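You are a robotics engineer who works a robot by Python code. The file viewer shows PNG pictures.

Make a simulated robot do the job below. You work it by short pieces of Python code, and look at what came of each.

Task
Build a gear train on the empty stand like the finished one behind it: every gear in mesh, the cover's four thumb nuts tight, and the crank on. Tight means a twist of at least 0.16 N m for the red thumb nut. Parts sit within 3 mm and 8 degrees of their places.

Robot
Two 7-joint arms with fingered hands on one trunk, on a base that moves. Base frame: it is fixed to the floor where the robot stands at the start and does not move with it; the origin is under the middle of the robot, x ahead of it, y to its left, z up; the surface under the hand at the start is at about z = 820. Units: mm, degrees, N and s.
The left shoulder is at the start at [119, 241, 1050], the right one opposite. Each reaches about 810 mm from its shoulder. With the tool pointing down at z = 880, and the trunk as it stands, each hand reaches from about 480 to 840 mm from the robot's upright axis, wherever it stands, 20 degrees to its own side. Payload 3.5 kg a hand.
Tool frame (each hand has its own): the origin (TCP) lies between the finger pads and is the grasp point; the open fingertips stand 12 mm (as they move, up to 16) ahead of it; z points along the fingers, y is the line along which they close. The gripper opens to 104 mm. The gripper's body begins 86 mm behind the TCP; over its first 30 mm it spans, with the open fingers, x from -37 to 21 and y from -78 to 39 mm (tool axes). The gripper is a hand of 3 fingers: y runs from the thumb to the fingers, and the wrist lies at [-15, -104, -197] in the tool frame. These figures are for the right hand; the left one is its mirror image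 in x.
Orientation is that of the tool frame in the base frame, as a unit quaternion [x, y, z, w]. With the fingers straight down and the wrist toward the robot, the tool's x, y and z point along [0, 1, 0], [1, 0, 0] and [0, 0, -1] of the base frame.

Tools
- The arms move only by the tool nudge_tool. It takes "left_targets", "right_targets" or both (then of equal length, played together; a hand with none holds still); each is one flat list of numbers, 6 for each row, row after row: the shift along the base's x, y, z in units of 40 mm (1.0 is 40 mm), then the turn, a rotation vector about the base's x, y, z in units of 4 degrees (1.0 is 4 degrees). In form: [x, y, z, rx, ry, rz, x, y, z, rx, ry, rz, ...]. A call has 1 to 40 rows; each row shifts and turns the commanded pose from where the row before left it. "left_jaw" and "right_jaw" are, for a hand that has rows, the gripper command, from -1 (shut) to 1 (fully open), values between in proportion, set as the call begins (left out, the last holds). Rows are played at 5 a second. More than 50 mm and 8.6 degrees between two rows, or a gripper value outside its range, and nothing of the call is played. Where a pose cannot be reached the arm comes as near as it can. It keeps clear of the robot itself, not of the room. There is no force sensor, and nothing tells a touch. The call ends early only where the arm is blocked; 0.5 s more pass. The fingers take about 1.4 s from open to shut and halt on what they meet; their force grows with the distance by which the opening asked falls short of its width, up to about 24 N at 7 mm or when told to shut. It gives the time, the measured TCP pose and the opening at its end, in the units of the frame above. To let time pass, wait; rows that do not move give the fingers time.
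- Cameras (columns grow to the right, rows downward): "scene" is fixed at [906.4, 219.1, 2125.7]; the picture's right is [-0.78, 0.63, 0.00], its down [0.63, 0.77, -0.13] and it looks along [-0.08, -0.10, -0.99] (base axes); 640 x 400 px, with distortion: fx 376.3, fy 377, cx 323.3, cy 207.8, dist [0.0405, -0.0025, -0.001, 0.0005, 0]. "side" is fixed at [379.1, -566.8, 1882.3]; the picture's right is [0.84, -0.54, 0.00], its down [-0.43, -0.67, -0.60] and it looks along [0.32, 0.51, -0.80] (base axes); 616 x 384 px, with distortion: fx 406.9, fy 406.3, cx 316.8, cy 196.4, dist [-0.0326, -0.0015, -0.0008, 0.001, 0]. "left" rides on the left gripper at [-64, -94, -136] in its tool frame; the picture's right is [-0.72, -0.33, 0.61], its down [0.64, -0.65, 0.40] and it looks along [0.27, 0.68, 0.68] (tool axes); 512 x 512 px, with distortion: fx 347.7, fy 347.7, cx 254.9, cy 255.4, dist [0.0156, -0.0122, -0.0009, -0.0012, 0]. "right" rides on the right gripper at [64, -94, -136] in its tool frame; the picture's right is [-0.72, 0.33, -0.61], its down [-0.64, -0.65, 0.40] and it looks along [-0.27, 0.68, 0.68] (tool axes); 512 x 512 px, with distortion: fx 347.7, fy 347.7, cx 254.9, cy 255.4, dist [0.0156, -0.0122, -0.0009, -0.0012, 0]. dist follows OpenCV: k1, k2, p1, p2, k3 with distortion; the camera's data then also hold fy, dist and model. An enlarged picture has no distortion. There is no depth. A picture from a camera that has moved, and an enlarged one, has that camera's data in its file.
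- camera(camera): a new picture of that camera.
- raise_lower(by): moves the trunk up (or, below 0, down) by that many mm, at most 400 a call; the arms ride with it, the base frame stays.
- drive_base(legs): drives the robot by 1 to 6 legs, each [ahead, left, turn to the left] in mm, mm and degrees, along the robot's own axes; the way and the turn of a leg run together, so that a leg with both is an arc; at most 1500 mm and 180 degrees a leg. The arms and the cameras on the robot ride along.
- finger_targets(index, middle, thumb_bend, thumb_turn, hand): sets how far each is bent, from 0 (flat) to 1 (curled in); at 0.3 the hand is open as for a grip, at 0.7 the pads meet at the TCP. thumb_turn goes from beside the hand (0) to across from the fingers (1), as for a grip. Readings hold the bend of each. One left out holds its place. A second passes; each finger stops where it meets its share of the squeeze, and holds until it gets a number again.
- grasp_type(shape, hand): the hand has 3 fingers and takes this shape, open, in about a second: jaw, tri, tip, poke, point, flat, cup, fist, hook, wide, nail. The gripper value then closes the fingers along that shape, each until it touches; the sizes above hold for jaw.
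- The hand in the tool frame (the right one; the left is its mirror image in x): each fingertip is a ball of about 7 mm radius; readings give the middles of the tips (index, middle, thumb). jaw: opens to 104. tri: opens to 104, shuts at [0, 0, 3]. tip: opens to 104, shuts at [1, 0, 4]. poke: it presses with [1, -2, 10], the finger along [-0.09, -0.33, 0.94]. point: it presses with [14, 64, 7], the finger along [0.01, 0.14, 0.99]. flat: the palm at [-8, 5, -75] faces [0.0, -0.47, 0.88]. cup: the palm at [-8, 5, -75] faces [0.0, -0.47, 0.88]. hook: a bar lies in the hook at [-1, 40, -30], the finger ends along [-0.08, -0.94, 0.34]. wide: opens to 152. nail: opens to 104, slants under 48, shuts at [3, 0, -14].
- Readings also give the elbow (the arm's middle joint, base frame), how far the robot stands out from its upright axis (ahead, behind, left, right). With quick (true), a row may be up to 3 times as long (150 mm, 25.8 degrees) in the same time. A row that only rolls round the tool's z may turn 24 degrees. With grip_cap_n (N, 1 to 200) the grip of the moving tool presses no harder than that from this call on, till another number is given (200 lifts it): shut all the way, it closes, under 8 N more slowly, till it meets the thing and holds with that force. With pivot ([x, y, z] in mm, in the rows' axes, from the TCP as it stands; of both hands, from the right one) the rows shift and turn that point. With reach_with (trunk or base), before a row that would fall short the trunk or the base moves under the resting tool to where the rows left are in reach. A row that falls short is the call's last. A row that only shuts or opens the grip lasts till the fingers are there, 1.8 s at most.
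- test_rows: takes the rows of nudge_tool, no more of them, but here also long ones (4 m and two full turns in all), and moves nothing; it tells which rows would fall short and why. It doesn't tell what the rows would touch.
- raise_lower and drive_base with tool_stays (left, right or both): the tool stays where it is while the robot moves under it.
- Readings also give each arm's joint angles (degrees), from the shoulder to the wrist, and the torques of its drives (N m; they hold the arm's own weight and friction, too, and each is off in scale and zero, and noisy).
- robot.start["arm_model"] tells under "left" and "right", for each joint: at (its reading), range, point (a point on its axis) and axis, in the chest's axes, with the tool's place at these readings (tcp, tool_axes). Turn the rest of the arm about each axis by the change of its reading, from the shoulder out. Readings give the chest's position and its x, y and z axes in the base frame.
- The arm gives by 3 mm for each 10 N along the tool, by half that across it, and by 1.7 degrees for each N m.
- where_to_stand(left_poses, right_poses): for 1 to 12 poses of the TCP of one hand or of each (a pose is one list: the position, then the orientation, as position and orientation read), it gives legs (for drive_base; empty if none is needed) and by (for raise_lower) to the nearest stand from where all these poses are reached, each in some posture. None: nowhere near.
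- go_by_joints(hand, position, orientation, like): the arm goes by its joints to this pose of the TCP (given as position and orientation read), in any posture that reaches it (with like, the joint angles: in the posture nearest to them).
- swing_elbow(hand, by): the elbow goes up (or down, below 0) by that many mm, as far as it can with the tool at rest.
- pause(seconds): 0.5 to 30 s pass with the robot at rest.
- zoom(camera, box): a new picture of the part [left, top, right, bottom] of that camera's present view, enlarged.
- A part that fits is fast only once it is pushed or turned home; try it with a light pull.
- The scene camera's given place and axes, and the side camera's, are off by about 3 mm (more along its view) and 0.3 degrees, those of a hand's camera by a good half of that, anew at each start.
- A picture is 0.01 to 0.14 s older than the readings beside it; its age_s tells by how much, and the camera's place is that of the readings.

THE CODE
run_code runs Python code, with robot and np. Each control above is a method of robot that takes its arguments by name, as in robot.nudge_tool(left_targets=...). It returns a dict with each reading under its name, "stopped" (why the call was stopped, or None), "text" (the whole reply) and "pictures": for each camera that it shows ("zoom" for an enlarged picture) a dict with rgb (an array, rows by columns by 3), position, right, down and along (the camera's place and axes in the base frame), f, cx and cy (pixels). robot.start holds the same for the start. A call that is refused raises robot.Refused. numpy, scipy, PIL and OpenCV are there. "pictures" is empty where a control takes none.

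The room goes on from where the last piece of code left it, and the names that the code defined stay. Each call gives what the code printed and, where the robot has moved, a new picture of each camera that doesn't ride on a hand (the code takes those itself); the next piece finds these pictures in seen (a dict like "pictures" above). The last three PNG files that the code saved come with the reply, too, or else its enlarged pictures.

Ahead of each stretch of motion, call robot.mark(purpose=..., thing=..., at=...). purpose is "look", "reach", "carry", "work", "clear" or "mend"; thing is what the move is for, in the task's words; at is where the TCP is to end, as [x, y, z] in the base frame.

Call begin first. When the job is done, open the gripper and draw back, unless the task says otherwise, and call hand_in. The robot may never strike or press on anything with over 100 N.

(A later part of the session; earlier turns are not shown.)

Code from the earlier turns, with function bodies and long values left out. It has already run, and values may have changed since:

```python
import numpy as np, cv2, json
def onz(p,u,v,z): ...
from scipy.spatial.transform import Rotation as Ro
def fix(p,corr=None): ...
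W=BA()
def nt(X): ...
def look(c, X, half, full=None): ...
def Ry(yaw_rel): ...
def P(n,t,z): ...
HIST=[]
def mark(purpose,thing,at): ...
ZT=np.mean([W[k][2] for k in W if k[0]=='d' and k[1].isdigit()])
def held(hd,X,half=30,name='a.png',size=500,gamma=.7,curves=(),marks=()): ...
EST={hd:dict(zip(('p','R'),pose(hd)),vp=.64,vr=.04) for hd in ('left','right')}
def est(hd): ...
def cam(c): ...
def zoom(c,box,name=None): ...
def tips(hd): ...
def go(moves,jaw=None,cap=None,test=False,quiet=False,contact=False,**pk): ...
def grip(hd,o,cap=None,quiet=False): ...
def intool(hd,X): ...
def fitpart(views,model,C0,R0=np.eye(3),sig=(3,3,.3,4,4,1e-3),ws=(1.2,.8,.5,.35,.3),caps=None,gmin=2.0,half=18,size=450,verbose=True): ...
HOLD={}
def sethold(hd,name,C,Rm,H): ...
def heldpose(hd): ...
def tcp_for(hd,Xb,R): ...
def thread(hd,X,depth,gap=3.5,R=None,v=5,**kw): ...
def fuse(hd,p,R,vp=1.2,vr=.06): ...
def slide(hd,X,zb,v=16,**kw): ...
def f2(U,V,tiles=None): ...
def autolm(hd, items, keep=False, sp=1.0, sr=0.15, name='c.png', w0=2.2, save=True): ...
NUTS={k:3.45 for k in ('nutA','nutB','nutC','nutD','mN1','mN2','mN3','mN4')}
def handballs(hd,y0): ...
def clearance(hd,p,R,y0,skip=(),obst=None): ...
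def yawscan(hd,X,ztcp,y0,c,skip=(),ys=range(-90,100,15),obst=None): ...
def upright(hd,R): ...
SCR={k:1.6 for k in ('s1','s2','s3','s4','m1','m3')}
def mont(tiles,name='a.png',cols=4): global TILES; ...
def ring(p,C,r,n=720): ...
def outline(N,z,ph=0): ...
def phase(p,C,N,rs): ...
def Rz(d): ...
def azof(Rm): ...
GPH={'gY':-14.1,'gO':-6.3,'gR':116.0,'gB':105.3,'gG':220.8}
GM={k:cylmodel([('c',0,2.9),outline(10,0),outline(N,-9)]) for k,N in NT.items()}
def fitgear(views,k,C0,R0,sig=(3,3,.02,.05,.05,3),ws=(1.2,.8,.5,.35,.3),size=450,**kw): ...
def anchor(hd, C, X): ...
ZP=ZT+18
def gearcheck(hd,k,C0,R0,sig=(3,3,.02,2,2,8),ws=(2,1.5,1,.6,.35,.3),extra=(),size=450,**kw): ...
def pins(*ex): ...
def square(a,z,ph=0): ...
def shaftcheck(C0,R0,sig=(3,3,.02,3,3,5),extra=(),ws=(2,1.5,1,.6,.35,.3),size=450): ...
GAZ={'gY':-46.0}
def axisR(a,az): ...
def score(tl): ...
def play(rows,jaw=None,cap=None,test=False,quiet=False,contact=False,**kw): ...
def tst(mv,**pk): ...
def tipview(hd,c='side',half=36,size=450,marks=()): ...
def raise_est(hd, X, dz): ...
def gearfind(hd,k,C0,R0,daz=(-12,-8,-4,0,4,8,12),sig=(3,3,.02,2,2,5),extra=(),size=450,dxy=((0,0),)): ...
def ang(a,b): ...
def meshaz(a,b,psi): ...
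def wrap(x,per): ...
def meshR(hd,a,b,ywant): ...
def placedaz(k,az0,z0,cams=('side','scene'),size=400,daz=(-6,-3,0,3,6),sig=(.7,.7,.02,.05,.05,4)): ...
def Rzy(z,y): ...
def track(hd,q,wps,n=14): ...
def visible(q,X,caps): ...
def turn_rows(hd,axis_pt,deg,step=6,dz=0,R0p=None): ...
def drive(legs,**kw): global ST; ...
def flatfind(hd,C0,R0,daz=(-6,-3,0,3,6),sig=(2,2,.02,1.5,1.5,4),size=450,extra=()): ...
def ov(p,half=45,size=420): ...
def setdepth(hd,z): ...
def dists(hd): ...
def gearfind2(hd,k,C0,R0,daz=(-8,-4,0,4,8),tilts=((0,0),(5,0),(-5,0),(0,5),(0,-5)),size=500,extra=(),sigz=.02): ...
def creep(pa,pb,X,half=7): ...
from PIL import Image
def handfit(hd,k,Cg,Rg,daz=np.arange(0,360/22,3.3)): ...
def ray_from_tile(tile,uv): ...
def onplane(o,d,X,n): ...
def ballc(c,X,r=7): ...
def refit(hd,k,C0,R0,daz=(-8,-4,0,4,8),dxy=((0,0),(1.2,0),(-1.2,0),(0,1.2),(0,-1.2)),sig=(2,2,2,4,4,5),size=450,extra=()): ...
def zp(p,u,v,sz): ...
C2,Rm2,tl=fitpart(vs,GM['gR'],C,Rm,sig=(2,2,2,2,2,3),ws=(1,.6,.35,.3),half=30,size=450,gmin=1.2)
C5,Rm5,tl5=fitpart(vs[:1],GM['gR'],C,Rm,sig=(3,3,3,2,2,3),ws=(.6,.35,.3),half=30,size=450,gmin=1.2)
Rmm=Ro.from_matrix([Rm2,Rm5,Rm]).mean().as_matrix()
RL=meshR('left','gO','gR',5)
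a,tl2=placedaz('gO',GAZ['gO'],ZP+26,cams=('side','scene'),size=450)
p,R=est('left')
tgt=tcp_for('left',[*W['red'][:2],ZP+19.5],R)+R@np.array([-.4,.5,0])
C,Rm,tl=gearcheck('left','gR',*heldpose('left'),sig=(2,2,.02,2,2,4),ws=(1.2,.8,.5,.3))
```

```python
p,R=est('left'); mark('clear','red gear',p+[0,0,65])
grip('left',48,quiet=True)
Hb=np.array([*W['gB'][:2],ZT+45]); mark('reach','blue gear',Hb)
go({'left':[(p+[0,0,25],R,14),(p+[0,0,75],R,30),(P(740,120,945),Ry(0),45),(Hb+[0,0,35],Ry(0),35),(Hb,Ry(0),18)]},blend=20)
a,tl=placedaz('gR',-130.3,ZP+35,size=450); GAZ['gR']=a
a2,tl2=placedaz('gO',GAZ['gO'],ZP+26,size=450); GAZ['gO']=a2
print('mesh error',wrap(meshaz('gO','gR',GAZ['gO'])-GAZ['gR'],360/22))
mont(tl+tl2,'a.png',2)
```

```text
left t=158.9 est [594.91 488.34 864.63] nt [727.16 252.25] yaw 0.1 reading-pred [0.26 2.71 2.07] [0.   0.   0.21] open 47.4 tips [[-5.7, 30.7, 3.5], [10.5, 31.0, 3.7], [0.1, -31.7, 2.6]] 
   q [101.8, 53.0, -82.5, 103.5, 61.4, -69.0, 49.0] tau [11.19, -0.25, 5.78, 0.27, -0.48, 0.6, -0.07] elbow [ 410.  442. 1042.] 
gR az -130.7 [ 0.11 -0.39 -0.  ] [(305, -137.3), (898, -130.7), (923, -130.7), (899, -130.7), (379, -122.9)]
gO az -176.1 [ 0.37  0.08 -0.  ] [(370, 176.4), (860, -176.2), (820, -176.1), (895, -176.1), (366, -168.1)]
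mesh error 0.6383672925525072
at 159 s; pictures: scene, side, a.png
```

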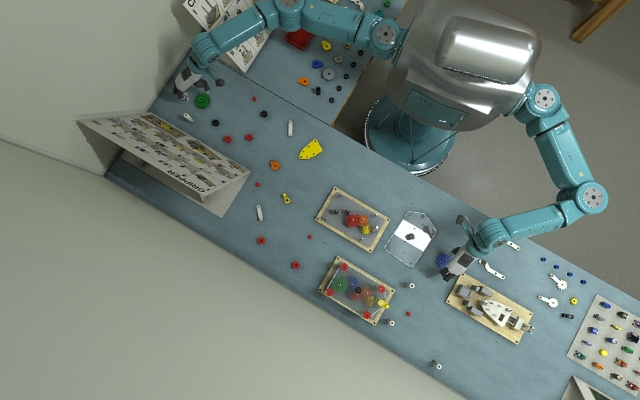

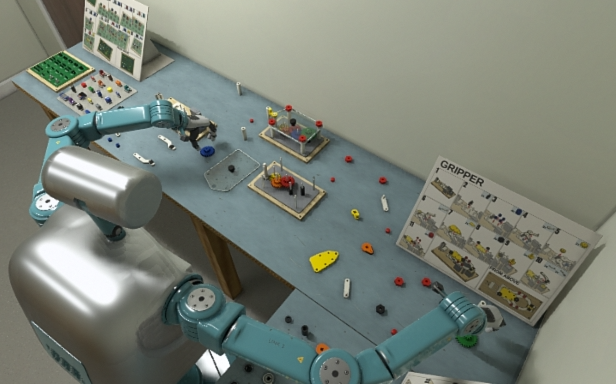

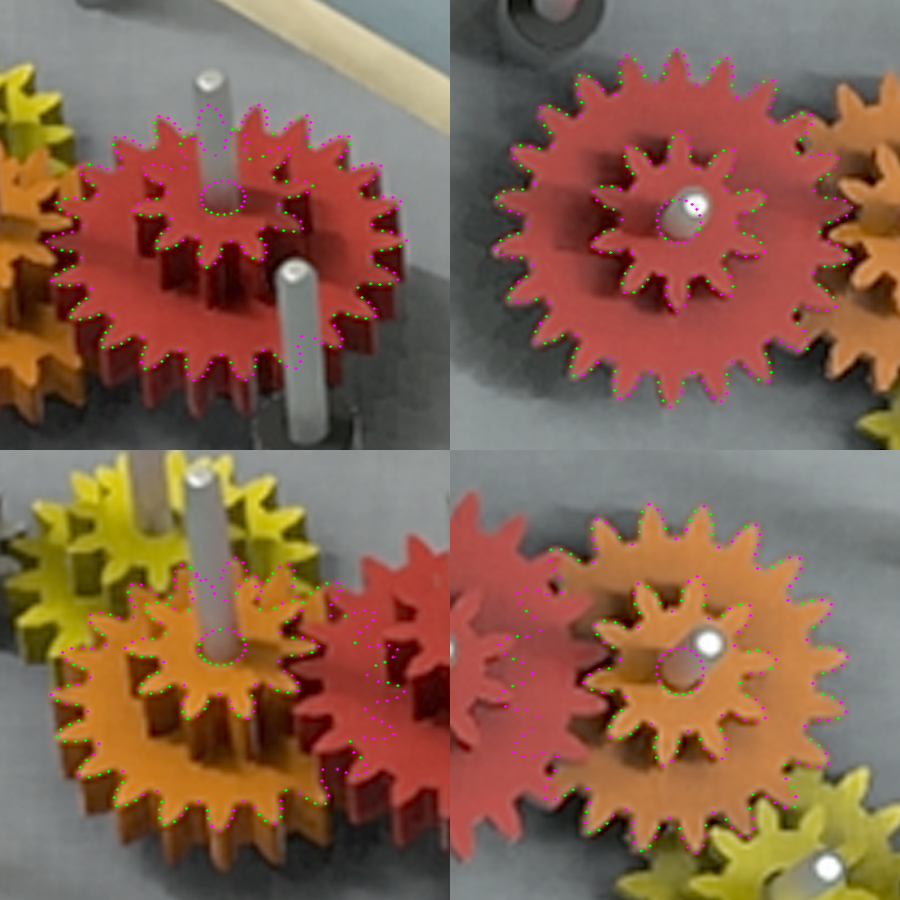

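```python
r=robot.grasp_type(shape='nail',hand='left'); ST=r; print(r['left_fingertips'],r['left_grip_width'],r['left_bend'])
grip('left',36,12)
print(ST['left_bend'])
p,R=est('left')
ts=[held(c_,p+[0,0,12],55,size=520) for c_ in ('left','side','scene')]
mont(ts,'a.png',3)
```

```text
[[0.1, 57.4, 2.3], [8.5, -4.1, -44.3], [-0.5, -59.2, 2.8]] 92.0 [0.32, 0.92, 0.33, 0.97]
left t=162.0 est [594.89 488.53 864.85] nt [727.21 252.43] yaw 0.1 reading-pred [0.29 2.16 1.97] [ 0.   -0.    0.15] open 35.4 tips [[-2.0, 24.3, -14.0], [8.7, -3.5, -48.0], [-0.7, -25.3, -15.1]] 
   q [101.8, 53.0, -82.5, 103.5, 61.4, -69.0, 49.0] tau [11.33, 0.19, 5.77, 0.41, -0.55, 0.57, 0.0] elbow [ 410.  442. 1042.] 
[0.68, 0.93, 0.47, 1.0]
at 162 s; pictures: scene, side, a.png
```

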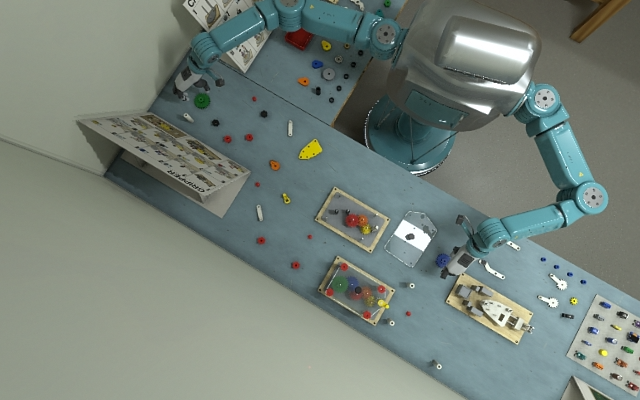

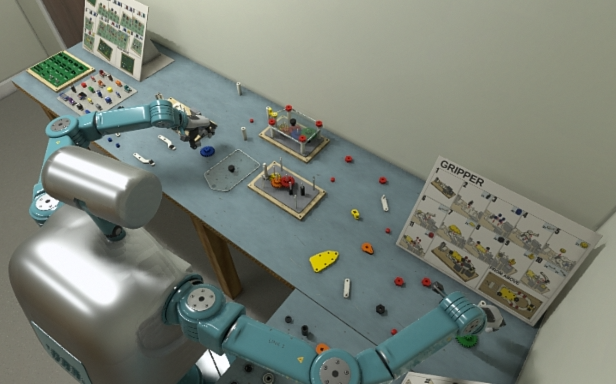

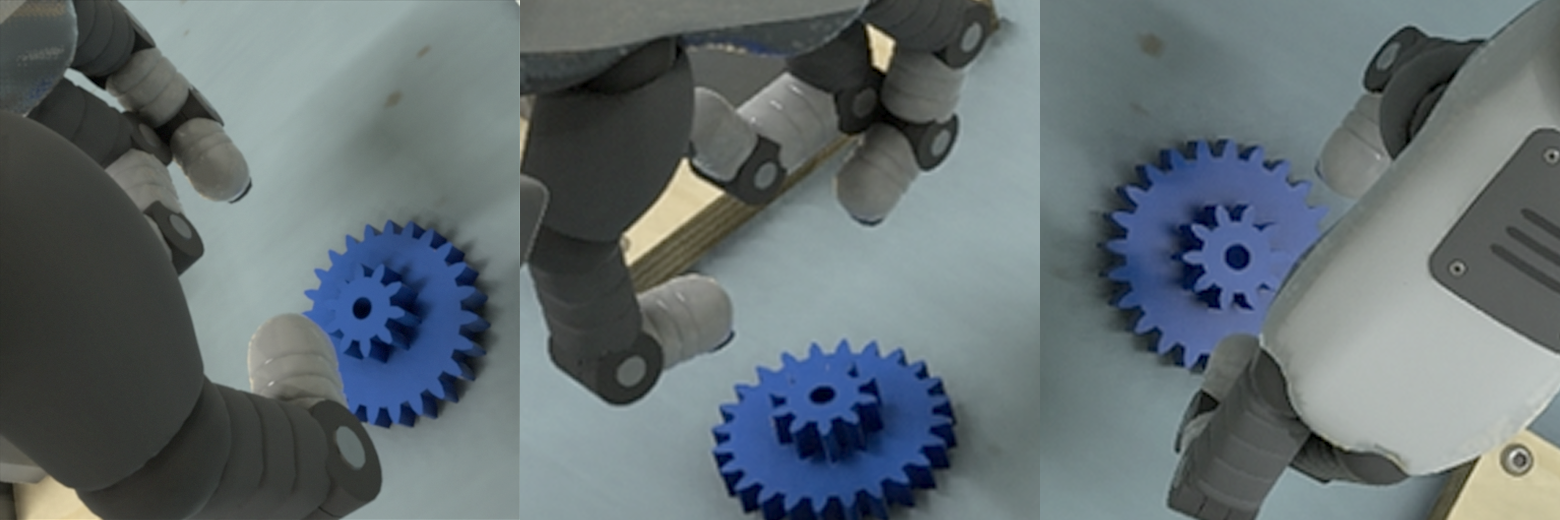

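```python
last=None
for i,r in enumerate(HIST):
    if 55<r['time']<130:
        print(i,r['time'],'R',r['right_grip_width'],r['right_fingertips'],nt(np.array(r['right_position'])).round(),'| L',r['left_grip_width'],nt(np.array(r['left_position'])).round())
ts=[held('side',tips('left')[j],14,size=500,curves=[ballc(cam('side'),tips('left')[j])]) for j in (0,2)]+[held('left',tips('left')[j],14,size=500,curves=[ballc(cam('left'),tips('left')[j])]) for j in (0,2)]
mont(ts,'a.png',2)
```

```text
27 55.5 R 22.5 [[6.1, 18.1, 4.3], [-10.7, 17.8, 3.1], [-0.1, -18.4, 2.7]] [ 904. -244.  909.] | L 22.4 [767. -32. 929.]
28 57.1 R 22.5 [[6.1, 18.1, 4.3], [-10.7, 17.8, 3.1], [-0.1, -18.4, 2.7]] [ 904. -244.  909.] | L 22.5 [769. -32. 906.]
29 58.8 R 22.5 [[6.1, 18.1, 4.3], [-10.7, 17.8, 3.1], [-0.1, -18.4, 2.7]] [ 905. -247.  865.] | L 22.3 [768. -31. 858.]
30 59.9 R 9.3 [[6.2, 7.5, 3.6], [-10.4, 11.0, 3.0], [0.0, -10.1, 2.1]] [ 905. -247.  865.] | L 29.0 [768. -31. 858.]
31 62.8 R 5.8 [[6.0, 6.8, 2.9], [-10.8, 10.1, 3.8], [0.0, -10.1, 2.1]] [ 905. -246.  865.] | L 29.0 [ 598. -125.  896.]
32 65.3 R 6.8 [[6.4, 7.4, 3.8], [-10.8, 10.1, 3.8], [0.0, -10.1, 2.1]] [ 905. -246.  865.] | L 32.2 [ 594. -127.  858.]
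33 66.4 R 6.8 [[6.4, 7.4, 3.8], [-10.8, 10.1, 3.8], [0.0, -10.1, 2.1]] [ 905. -247.  865.] | L 32.2 [ 595. -127.  840.]
34 67.4 R 6.8 [[6.4, 7.4, 3.8], [-10.8, 10.1, 3.8], [0.0, -10.1, 2.1]] [ 905. -246.  865.] | L 26.1 [ 595. -127.  840.]
35 68.1 R 6.8 [[6.4, 7.4, 3.8], [-10.8, 10.1, 3.8], [0.0, -10.1, 2.1]] [ 905. -247.  865.] | L 24.7 [ 596. -127.  839.]
36 68.9 R 6.8 [[6.4, 7.4, 3.8], [-10.8, 10.1, 3.8], [0.0, -10.1, 2.1]] [ 905. -247.  865.] | L 29.0 [ 596. -127.  839.]
37 69.4 R 6.8 [[6.4, 7.4, 3.8], [-10.8, 10.1, 3.8], [0.0, -10.1, 2.1]] [ 905. -247.  865.] | L 29.7 [ 597. -128.  840.]
38 70.7 R 6.8 [[6.4, 7.4, 3.8], [-10.8, 10.1, 3.8], [0.0, -10.1, 2.1]] [ 905. -247.  865.] | L 17.2 [ 597. -128.  840.]
39 71.7 R 6.8 [[6.4, 7.4, 3.8], [-10.8, 10.1, 3.8], [0.0, -10.1, 2.1]] [ 905. -246.  865.] | L 17.5 [ 598. -128.  852.]
40 75.3 R 6.8 [[6.4, 7.4, 3.8], [-10.8, 10.1, 3.8], [0.0, -10.1, 2.1]] [ 905. -246.  865.] | L 14.5 [752. -57. 930.]
41 79.9 R 6.8 [[6.4, 7.4, 3.8], [-10.8, 10.1, 3.8], [0.0, -10.1, 2.1]] [749.  -7. 955.] | L 60.1 [ 756.  210. 1091.]
42 81.1 R 6.8 [[6.4, 7.4, 3.8], [-10.8, 10.1, 3.8], [0.0, -10.1, 2.1]] [750.  -8. 925.] | L 60.1 [ 756.  210. 1091.]
43 82.9 R 6.8 [[6.4, 7.4, 3.8], [-10.8, 10.1, 3.8], [0.0, -10.1, 2.1]] [748.  -8. 914.] | L 60.1 [ 756.  210. 1091.]
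44 84.7 R 6.8 [[6.4, 7.4, 3.8], [-10.8, 10.1, 3.8], [0.0, -10.1, 2.1]] [749.  -7. 884.] | L 60.1 [ 756.  210. 1091.]
45 85.4 R 6.8 [[6.4, 7.4, 3.8], [-10.8, 10.1, 3.8], [0.0, -10.1, 2.1]] [748.  -6. 883.] | L 60.1 [ 756.  210. 1091.]
46 86.9 R 23.7 [[6.1, 18.9, 3.8], [-12.1, 20.6, 4.2], [-0.7, -20.3, 3.2]] [749.  -6. 883.] | L 60.1 [ 756.  210. 1091.]
47 88.8 R 25.1 [[6.4, 20.3, 3.7], [-12.1, 20.6, 4.2], [-0.7, -20.3, 3.2]] [663. -71. 946.] | L 60.1 [ 756.  210. 1091.]
48 91.9 R 56.9 [[5.8, 37.4, 3.2], [-11.7, 36.1, 4.0], [0.0, -37.5, 3.6]] [540. -71. 864.] | L 60.1 [ 636.  211. 1091.]
49 93.1 R 56.9 [[5.8, 37.4, 3.2], [-11.7, 36.1, 4.0], [0.0, -37.5, 3.6]] [541. -70. 836.] | L 60.1 [ 636.  211. 1091.]
50 94.4 R 36.1 [[5.5, 25.8, 4.3], [-10.8, 24.6, 3.7], [-0.7, -26.2, 2.6]] [541. -70. 836.] | L 60.1 [ 636.  211. 1091.]
51 99.3 R 35.9 [[5.5, 25.8, 4.3], [-10.8, 24.6, 3.7], [-0.7, -26.2, 2.6]] [ 638.   31. 1091.] | L 60.1 [ 637.   74. 1091.]
52 100.8 R 35.9 [[5.5, 25.8, 4.3], [-10.8, 24.6, 3.7], [-0.7, -26.2, 2.6]] [ 638.   31. 1091.] | L 59.8 [ 637.   41. 1090.]
53 101.4 R 35.9 [[5.5, 25.8, 4.3], [-10.8, 24.6, 3.7], [-0.7, -26.2, 2.6]] [ 638.   31. 1091.] | L 59.8 [ 635.   37. 1090.]
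54 102.7 R 35.8 [[5.5, 25.8, 4.3], [-10.8, 24.6, 3.7], [-0.7, -26.2, 2.6]] [ 639.   32. 1092.] | L 38.0 [ 635.   37. 1091.]
55 104.1 R 55.0 [[6.5, 34.9, 3.5], [-11.2, 35.1, 3.9], [0.1, -36.1, 3.5]] [ 639.   32. 1092.] | L 36.7 [ 635.   37. 1090.]
56 110.3 R 55.3 [[6.5, 34.9, 3.5], [-11.2, 35.1, 3.9], [0.1, -36.1, 3.5]] [ 637. -641.  862.] | L 34.8 [753. -58. 920.]
57 112.0 R 55.3 [[6.5, 34.9, 3.5], [-11.2, 35.1, 3.9], [0.1, -36.1, 3.5]] [ 637. -641.  862.] | L 34.6 [751. -57. 902.]
58 113.8 R 55.3 [[6.5, 34.9, 3.5], [-11.2, 35.1, 3.9], [0.1, -36.1, 3.5]] [ 637. -641.  862.] | L 34.6 [751. -58. 858.]
59 115.3 R 24.8 [[6.1, 18.7, 3.7], [-11.0, 18.0, 4.7], [-0.3, -20.1, 2.6]] [ 637. -641.  862.] | L 43.8 [751. -58. 858.]
60 116.6 R 24.9 [[5.9, 20.2, 4.5], [-10.3, 20.3, 3.8], [-0.3, -20.1, 2.6]] [ 637. -642.  840.] | L 43.8 [751. -58. 858.]
61 117.0 R 25.1 [[6.4, 18.9, 3.6], [-10.3, 20.3, 3.8], [-0.3, -20.1, 2.6]] [ 637. -642.  840.] | L 43.8 [751. -58. 858.]
62 117.7 R 19.2 [[5.9, 14.2, 3.3], [-10.6, 14.4, 3.5], [-0.3, -20.3, 2.8]] [ 637. -640.  839.] | L 43.8 [751. -58. 858.]
63 118.9 R 17.2 [[6.3, 10.5, 3.6], [-10.6, 14.4, 3.5], [1.6, -16.0, 1.4]] [ 637. -642.  851.] | L 43.8 [751. -58. 858.]
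64 127.0 R 6.6 [[6.3, 9.8, 4.3], [-11.1, 10.0, 3.7], [0.0, -11.9, 2.9]] [770. -79. 927.] | L 43.8 [725. 252. 862.]
at 162 s; pictures: a.png
```

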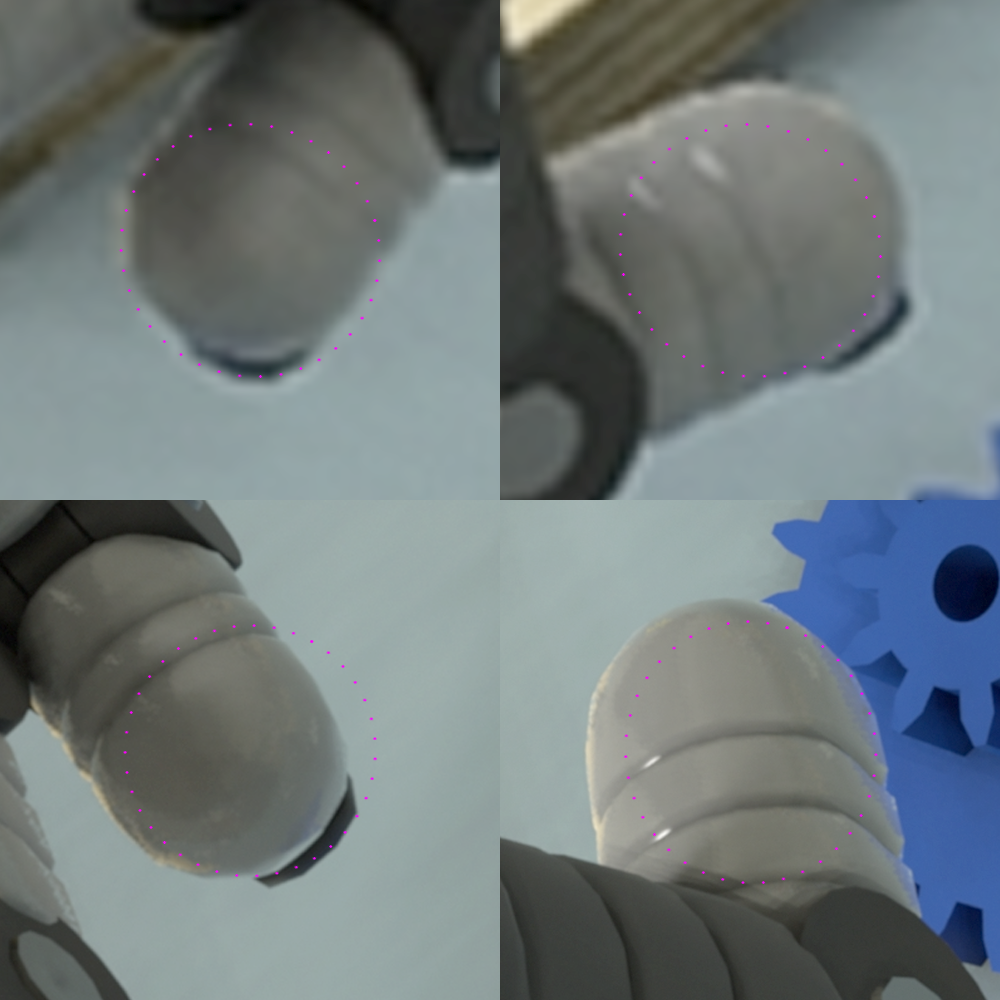

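```python
Cb=np.array([*W['gB'][:2],ZT+17]); print(W['gB'])
a,tl0=placedaz('gB',GPH['gB'],ZT+17) if False else (None,None)
vs=[look(c,Cb-[0,0,6],33) for c in ('side','scene')]
Cw,Rw,tlw=fitgear(vs,'gB',Cb,Rz(GPH['gB']),sig=(1.5,1.5,.02,.05,.05,4),ws=(1,.6,.35,.3)); print(azof(Rw))
C,Rm,tl=gearfind('left','gB',Cw,Rw,daz=(-4,0,4),dxy=((0,0),(1.5,0),(-1.5,0),(0,1.5),(0,-1.5)))
mont(tl+tlw,'a.png',3)
```

```text
[594.94 487.99 836.33]
fit C [594.99 488.26 835.96] shift [ 0.05  0.28 -0.37] rot [-0.   -0.01 -0.33] axis [-0.  0.  1.] sd [0.07 0.09 0.13 0.06 0.06 0.15] inliers [(118, 292, 0.092), (104, 292, 0.101)]
104.96999659027784
scores [(708, np.float64(105.1)), (673, np.float64(105.1)), (670, np.float64(105.3)), (662, np.float64(105.1))]
fit C [594.51 488.47 835.96] shift [ 0. -0. -0.] rot [0.04 0.05 0.06] axis [0.01 0.01 1.  ] sd [0.08 0.07 0.02 0.48 0.43 0.24] inliers [(164, 292, 0.082)]
   az 105.1 in tool [ 0.07 -0.37 28.9 ]
at 162 s; pictures: a.png
```

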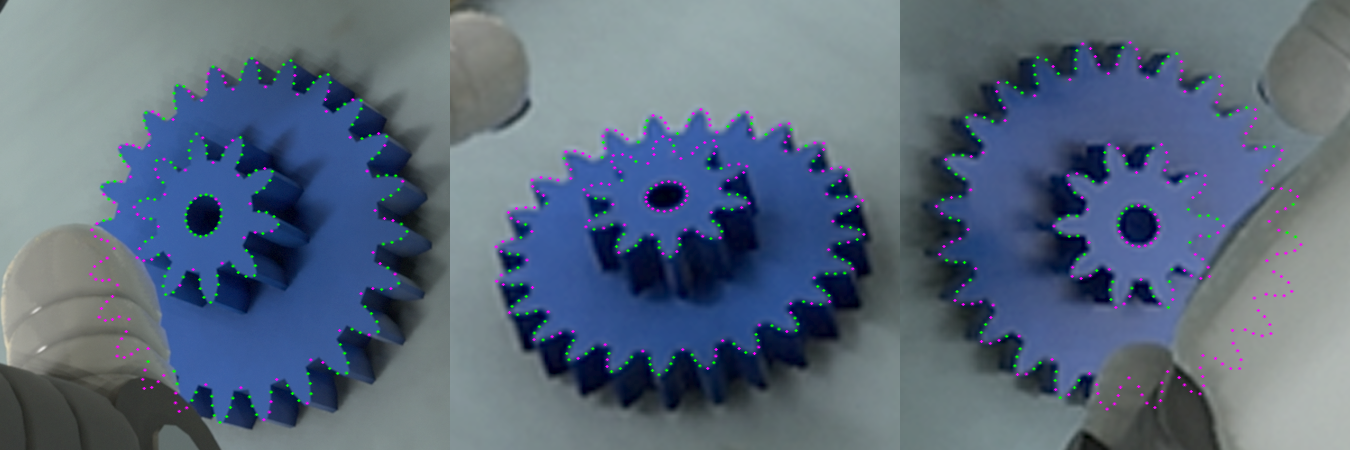

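```python
anchor('left',C,np.array([*Cw[:2],C[2]]))
Cb=np.array([*Cw[:2],ZT+17]); Rb=Rz(105.0)
R=Ry(-5.3); G0=Cb-R@np.array([-1.7,-.3,0]); G0[2]=ZT+2.2
mark('reach','blue gear',G0)
go({'left':[(G0+[0,0,14],R,14),(G0,R,5)]},jaw={'left':32},blend=5)
C,Rm,tl=gearcheck('left','gB',Cb,Rb,sig=(2,2,.02,1,1,3))
ts=[held('side',Cb-[0,0,6],30,size=450,curves=[ballc(cam('side'),X) for X in tips('left')[[0,2]]])]
mont(tl+ts,'a.png',2)
```

```text
anchor left [ 0.48 -0.2   0.  ]
left t=163.6 est [594.8  489.91 821.31] nt [727.6  253.75] yaw -5.2 reading-pred [ 0.16  0.82 -0.33] [0.14 0.18 0.42] open 33.0 tips [[-1.9, 23.2, -14.4], [9.3, -3.8, -47.5], [-1.0, -24.7, -14.9]] 
   q [98.7, 54.3, -85.9, 102.9, 60.3, -60.9, 44.7] tau [10.98, 0.64, 5.76, 0.86, -0.55, 0.67, 0.03] elbow [ 402.  446. 1026.] 
fit C [596.41 488.99 836.33] shift [ 1.41  0.72 -0.  ] rot [-0.6   0.15 -0.21] axis [0.   0.01 1.  ] sd [0.09 0.08 0.02 0.41 0.38 0.24] inliers [(141, 292, 0.076)]
   az 104.8 in tool [ -1.3    1.31 -15.02]
at 164 s; pictures: scene, side, a.png
```

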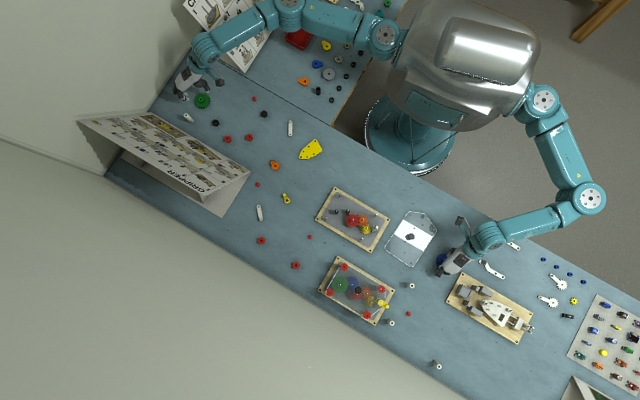

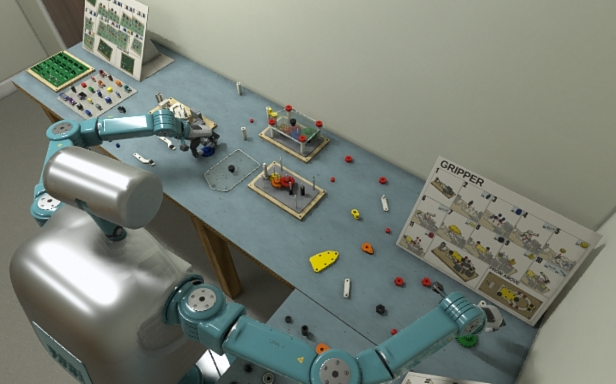

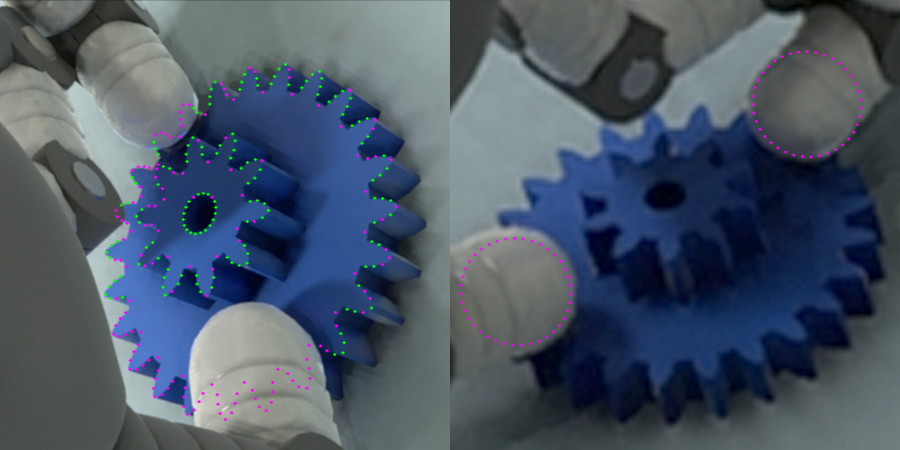

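```python
pl=cam('left'); Image.fromarray(pl['rgb']).resize((800,800)).save('b.png')
ts=[held('scene',Cb-[0,0,6],40,size=500,curves=[ballc(cam('scene'),X) for X in tips('left')[[0,2]]])]
ts+=[held('left',tips('left')[0]-[0,0,6],12,size=500,gamma=.5),held('side',tips('left')[0]-[0,0,6],14,size=500,gamma=.5),held('side',tips('left')[2]-[0,0,6],14,size=500,gamma=.5)]
mont(ts,'a.png',2); print(SCR,NUTS)
```

```text
{'s1': 1.6, 's2': 1.6, 's3': 1.6, 's4': 1.6, 'm1': 1.6, 'm3': 1.6} {'nutA': 3.45, 'nutB': 3.45, 'nutC': 3.45, 'nutD': 3.45, 'mN1': 3.45, 'mN2': 3.45, 'mN3': 3.45, 'mN4': 3.45}
at 164 s; pictures: b.png, a.png
```

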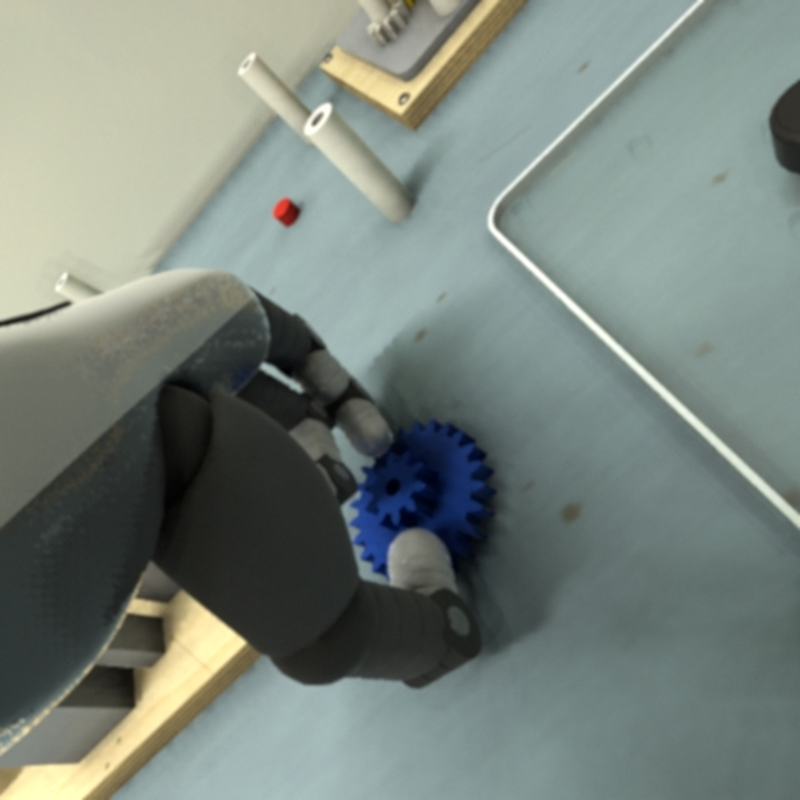

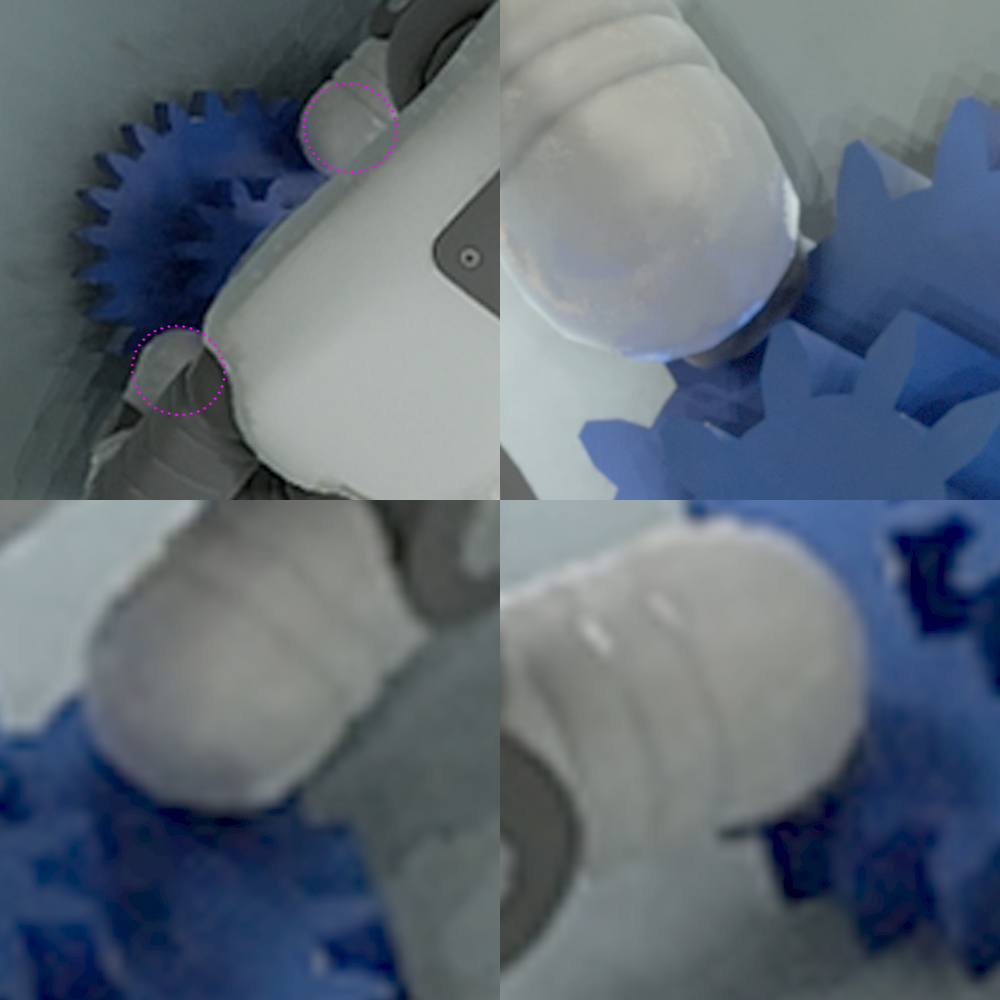

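```python
grip('left',6,8)
C,Rm,tl=gearcheck('left','gB',C,Rm,sig=(2,2,.02,3,3,6))
ts=[held('left',tips('left')[0]-[0,0,4],14,size=450,gamma=.5),held('side',Cb-[0,0,4],26,size=450,gamma=.6),held('scene',Cb-[0,0,4],30,size=450,gamma=.6)]
mont(tl+ts,'a.png',2)
```

```text
left t=164.9 est [594.75 489.87 821.19] nt [727.54 253.74] yaw -5.1 reading-pred [0.1  0.99 0.09] [0.11 0.14 0.32] open 19.1 tips [[-2.6, 14.5, -14.3], [8.5, -2.2, -53.0], [-1.6, -19.1, -15.6]] 
   q [98.7, 54.4, -85.9, 102.9, 60.3, -60.9, 44.8] tau [11.48, 0.11, 5.81, 0.66, -0.44, 0.61, 0.0] elbow [ 402.  446. 1026.] 
fit C [594.98 488.68 836.33] shift [-1.42 -0.31 -0.  ] rot [-0.36  1.3  -0.26] axis [0.03 0.02 1.  ] sd [0.09 0.09 0.02 0.55 0.47 0.33] inliers [(120, 292, 0.079)]
   az 104.6 in tool [ -1.2   -0.1  -15.14]
at 165 s; pictures: scene, side, a.png
```

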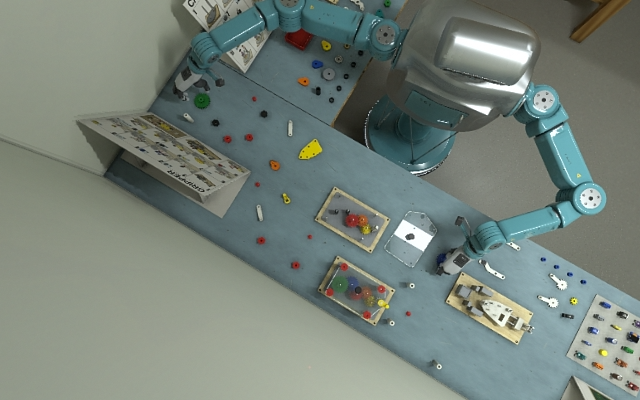

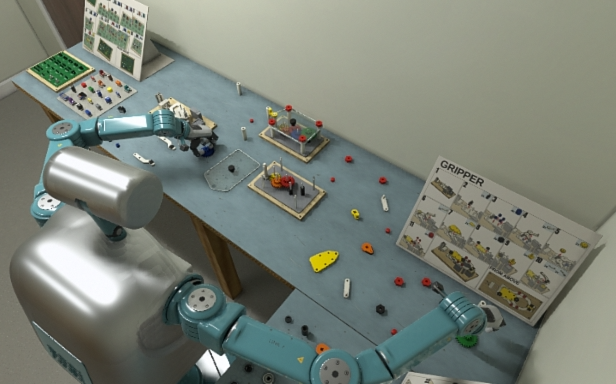

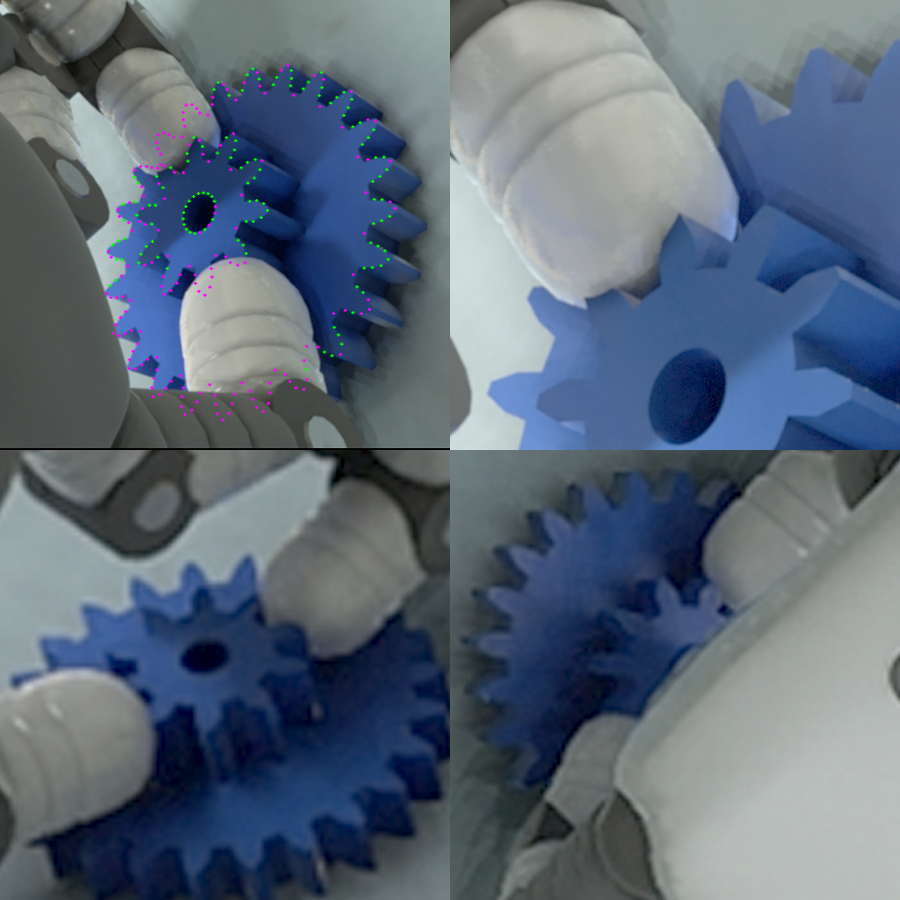

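```python
EST['left']['p']=EST['left']['p']-[0,0,1.2]
C,Rm,tl=gearcheck('left','gB',Cb,Rm,sig=(2,2,.02,3,3,6))
sethold('left','gB',C,Rm,17)
p,R=est('left'); mark('carry','blue gear',p+[0,0,12])
go({'left':[(p+[0,0,12],R,5)]})
C,Rm,tl=refit('left','gB',*heldpose('left'),daz=(-3,0,3),sig=(2,2,.02,5,5,5))
ts=[held('left',tips('left')[0]-[0,0,4],14,size=450,gamma=.5),held('side',C-[0,0,4],30,size=450,gamma=.6),held('scene',C-[0,0,4],30,size=450,gamma=.6)]
mont(tl+ts,'a.png',2)
```

```text
fit C [594.3  487.9  836.33] shift [-0.69 -0.36 -0.  ] rot [-0.12  0.16  0.06] axis [0.03 0.02 1.  ] sd [0.12 0.1  0.02 0.64 0.52 0.37] inliers [(112, 292, 0.094)]
   az 104.6 in tool [ -1.77  -0.96 -16.34]
in tool: top [ -1.77  -0.96 -16.34] bottom [-1.97 -1.49  0.65]
left t=166.2 est [594.65 489.85 832.21] nt [727.45 253.75] yaw -5.1 reading-pred [-0.25  1.03  2.31] [0.09 0.11 0.26] open 16.5 tips [[-2.7, 15.7, -12.8], [8.6, -2.3, -58.1], [-3.2, -18.0, -14.8]] 
   q [99.9, 54.4, -85.1, 103.1, 61.7, -62.4, 44.0] tau [10.95, 0.08, 5.72, 0.36, -0.6, 0.76, -0.01] elbow [ 402.  452. 1032.] 
[473, 468, 460, 452, 436]
fit C [594.39 487.63 848.55] shift [-0.  0. -0.] rot [-0.1  -0.   -0.05] axis [0.03 0.02 1.  ] sd [0.11 0.11 0.02 0.62 0.5  0.37] inliers [(98, 292, 0.092)]
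in tool [ -2.05  -0.85 -16.34] axis [ 0.01  0.03 -1.  ]
at 166 s; pictures: scene, side, a.png
```

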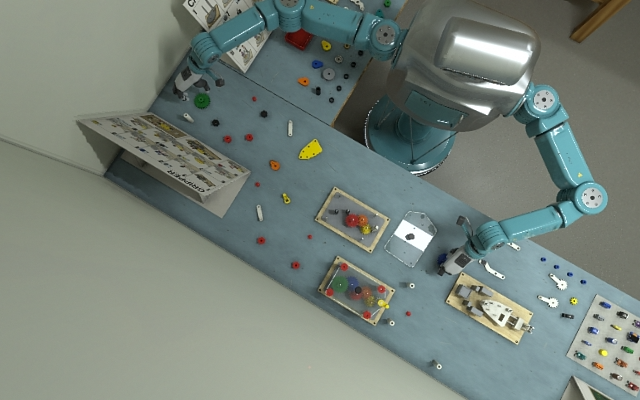

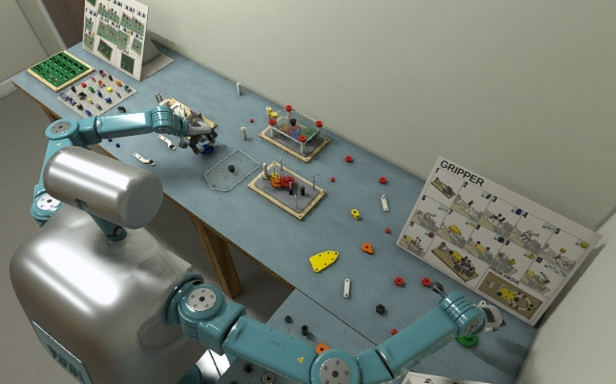

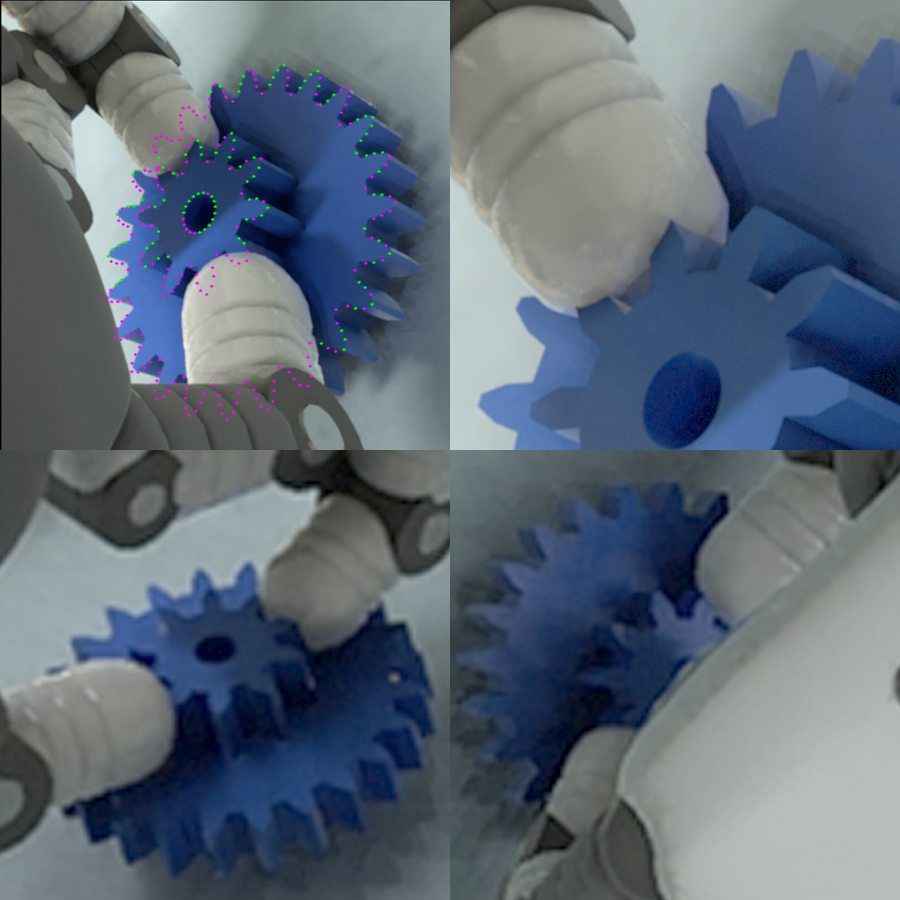

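```python
def handpic(hd,box=None):
    box=box or ([195,235,335,375] if hd=='left' else [177,235,317,375]); return zoom(hd,box)['rgb']
ref0=handpic('left')
vs=[look(c,C-[0,0,6],33) for c in ('left','side','scene')]; res=[]
for tx,ty in ((0,0),(4,0),(-4,0),(0,4),(0,-4)):
  for dz in (0,1.5,3):
    o=vs[0]['position']; C0=C+(C-o)/abs((C-o)[2])*dz
    Cx,Rx,tl=fitpart(vs,GM['gB'],C0,Ro.from_rotvec(np.radians([tx,ty,0])).as_matrix()@Rm,sig=(2,2,2,5,5,5),ws=(1,.6,.35,.3),half=32,size=450,gmin=1.2,verbose=False); res.append((sum(score([t]) for t in tl),Cx,Rx,tl))
res.sort(key=lambda a:-a[0])
for s,Cx,Rx,tl in res[:4]: print(s,intool('left',Cx),est('left')[1].T@Rx[:,2],azof(Rx))
mont(res[0][3],'a.png',3)
pl=cam('left'); Image.fromarray(pl['rgb']).resize((1024,1024)).save('b.png')
print({k:nt(W[k]) for k in ['cW','cP2','cP3','cP4','cG','cB','cO','cY']})
```

```text
772 [ -1.73  -0.73 -16.35] [ 0.01  0.03 -1.  ] 106.29626941576504
743 [ -1.72  -0.77 -16.42] [ 0.01  0.03 -1.  ] 106.3510976460147
740 [ -1.76  -0.85 -16.5 ] [ 0.02  0.03 -1.  ] 106.08854982687082
736 [ -1.79  -0.83 -16.68] [ 0.01  0.04 -1.  ] 106.26618699585796
{'cW': array([629.45, 117.63, 824.97]), 'cP2': array([789.42, 160.97, 824.84]), 'cP3': array([646.9 ,  79.63, 825.03]), 'cP4': array([653.85, 170.86, 826.32]), 'cG': array([769.17, 125.11, 825.06]), 'cB': array([736.05, 107.66, 824.86]), 'cO': array([679.28, 113.18, 824.59]), 'cY': array([654.78, 131.37, 824.41])}
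at 166 s; pictures: a.png, b.png
```

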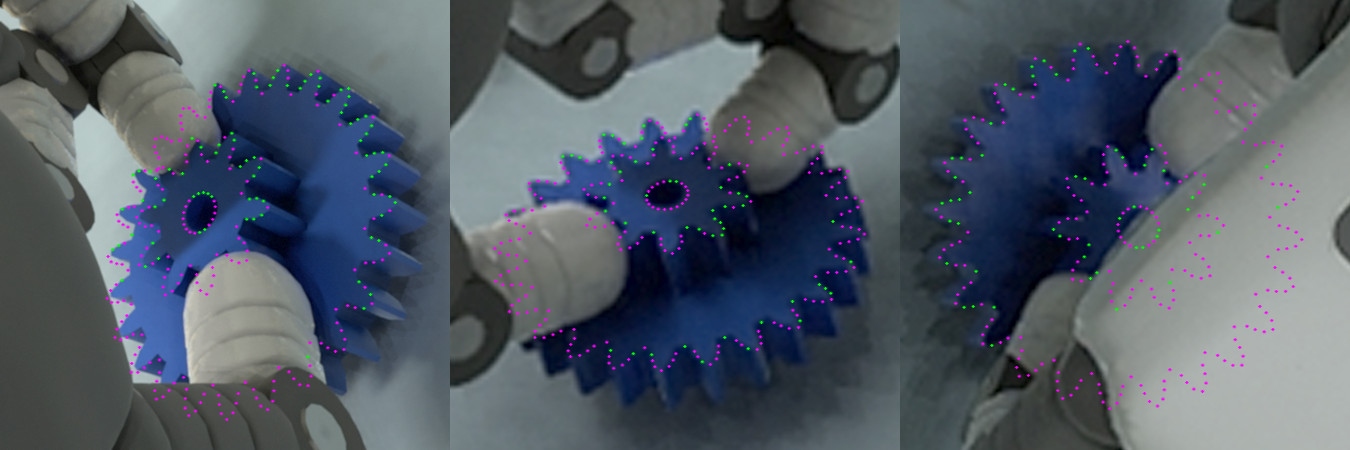

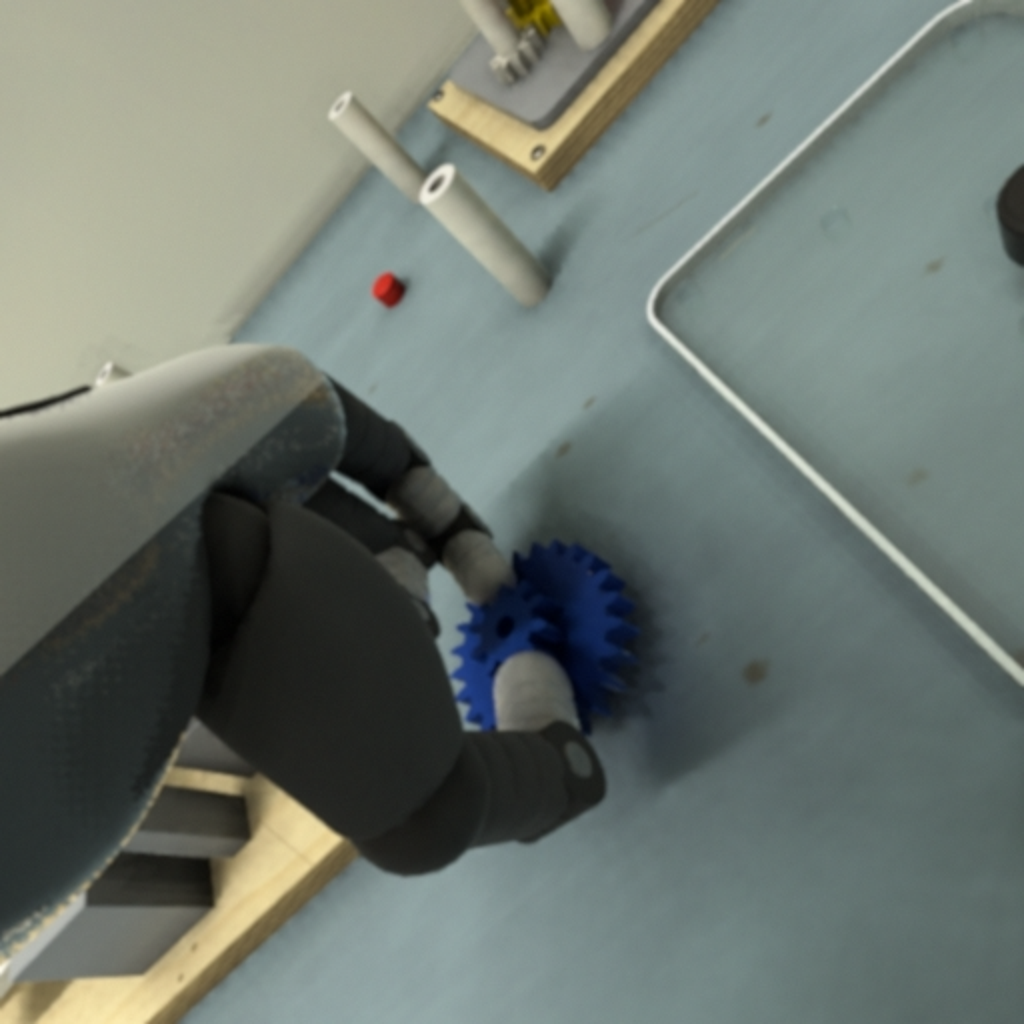

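```python
sethold('left','gB',res[0][1],res[0][2],17)
q=fix(pl); e1=[nt(onz(q,u/2-.25,v/2-.25,ZT+5.7)) for u,v in ((668,337),(1010,668))]; e2=[nt(onz(q,u/2-.25,v/2-.25,ZT+5.7)) for u,v in ((668,275),(920,30))]
print(e1,e2)
R=Ry(-30); Xc=P(790,161,ZT+12)
p,R0=est('left'); tgt=tcp_for('left',Xc,R)
mark('carry','blue gear',tgt)
go({'left':[(tgt,R,14)]},acc=8,wmax=5)
ref1=handpic('left')
Image.fromarray(np.hstack([ref0,ref1])).save('b.png')
C,Rm,tl=refit('left','gB',*heldpose('left'),daz=(-3,0,3),sig=(2,2,.02,5,5,5))
ts=[held('side',C-[0,0,4],30,size=450,gamma=.6),held('scene',C-[0,0,4],30,size=450,gamma=.6)]
mont(tl+ts,'a.png',3)
```

```text
in tool: top [ -1.73  -0.73 -16.35] bottom [-1.92 -1.26  0.64]
[array([780.58, 174.28, 825.03]), array([662.79, 183.51, 825.03])] [array([799.55, 160.07, 825.03]), array([794.01,  71.99, 825.03])]
left t=170.1 est [686.81 426.32 832.52] nt [791.91 162.25] yaw -30.0 reading-pred [-0.31  1.73  2.73] [-0.06  0.25  0.09] open 16.2 tips [[-2.7, 15.7, -12.8], [8.6, -2.3, -58.1], [-3.2, -18.0, -14.8]] 
   q [100.1, 35.3, -83.4, 79.0, 78.9, -55.6, 9.6] tau [14.18, -0.01, 5.75, 0.67, -0.01, 0.74, -0.04] elbow [ 474.  377. 1027.] 
[426, 421, 420, 410, 388]
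fit C [685.67 424.32 848.87] shift [ 0.06  0.05 -0.  ] rot [ 0.14  0.2  -0.01] axis [0.03 0.02 1.  ] sd [0.11 0.12 0.02 0.73 0.42 0.4 ] inliers [(92, 292, 0.097)]
in tool [ -2.17  -0.81 -16.35] axis [ 0.02  0.03 -1.  ]
at 170 s; pictures: scene, side, b.png, a.png
```

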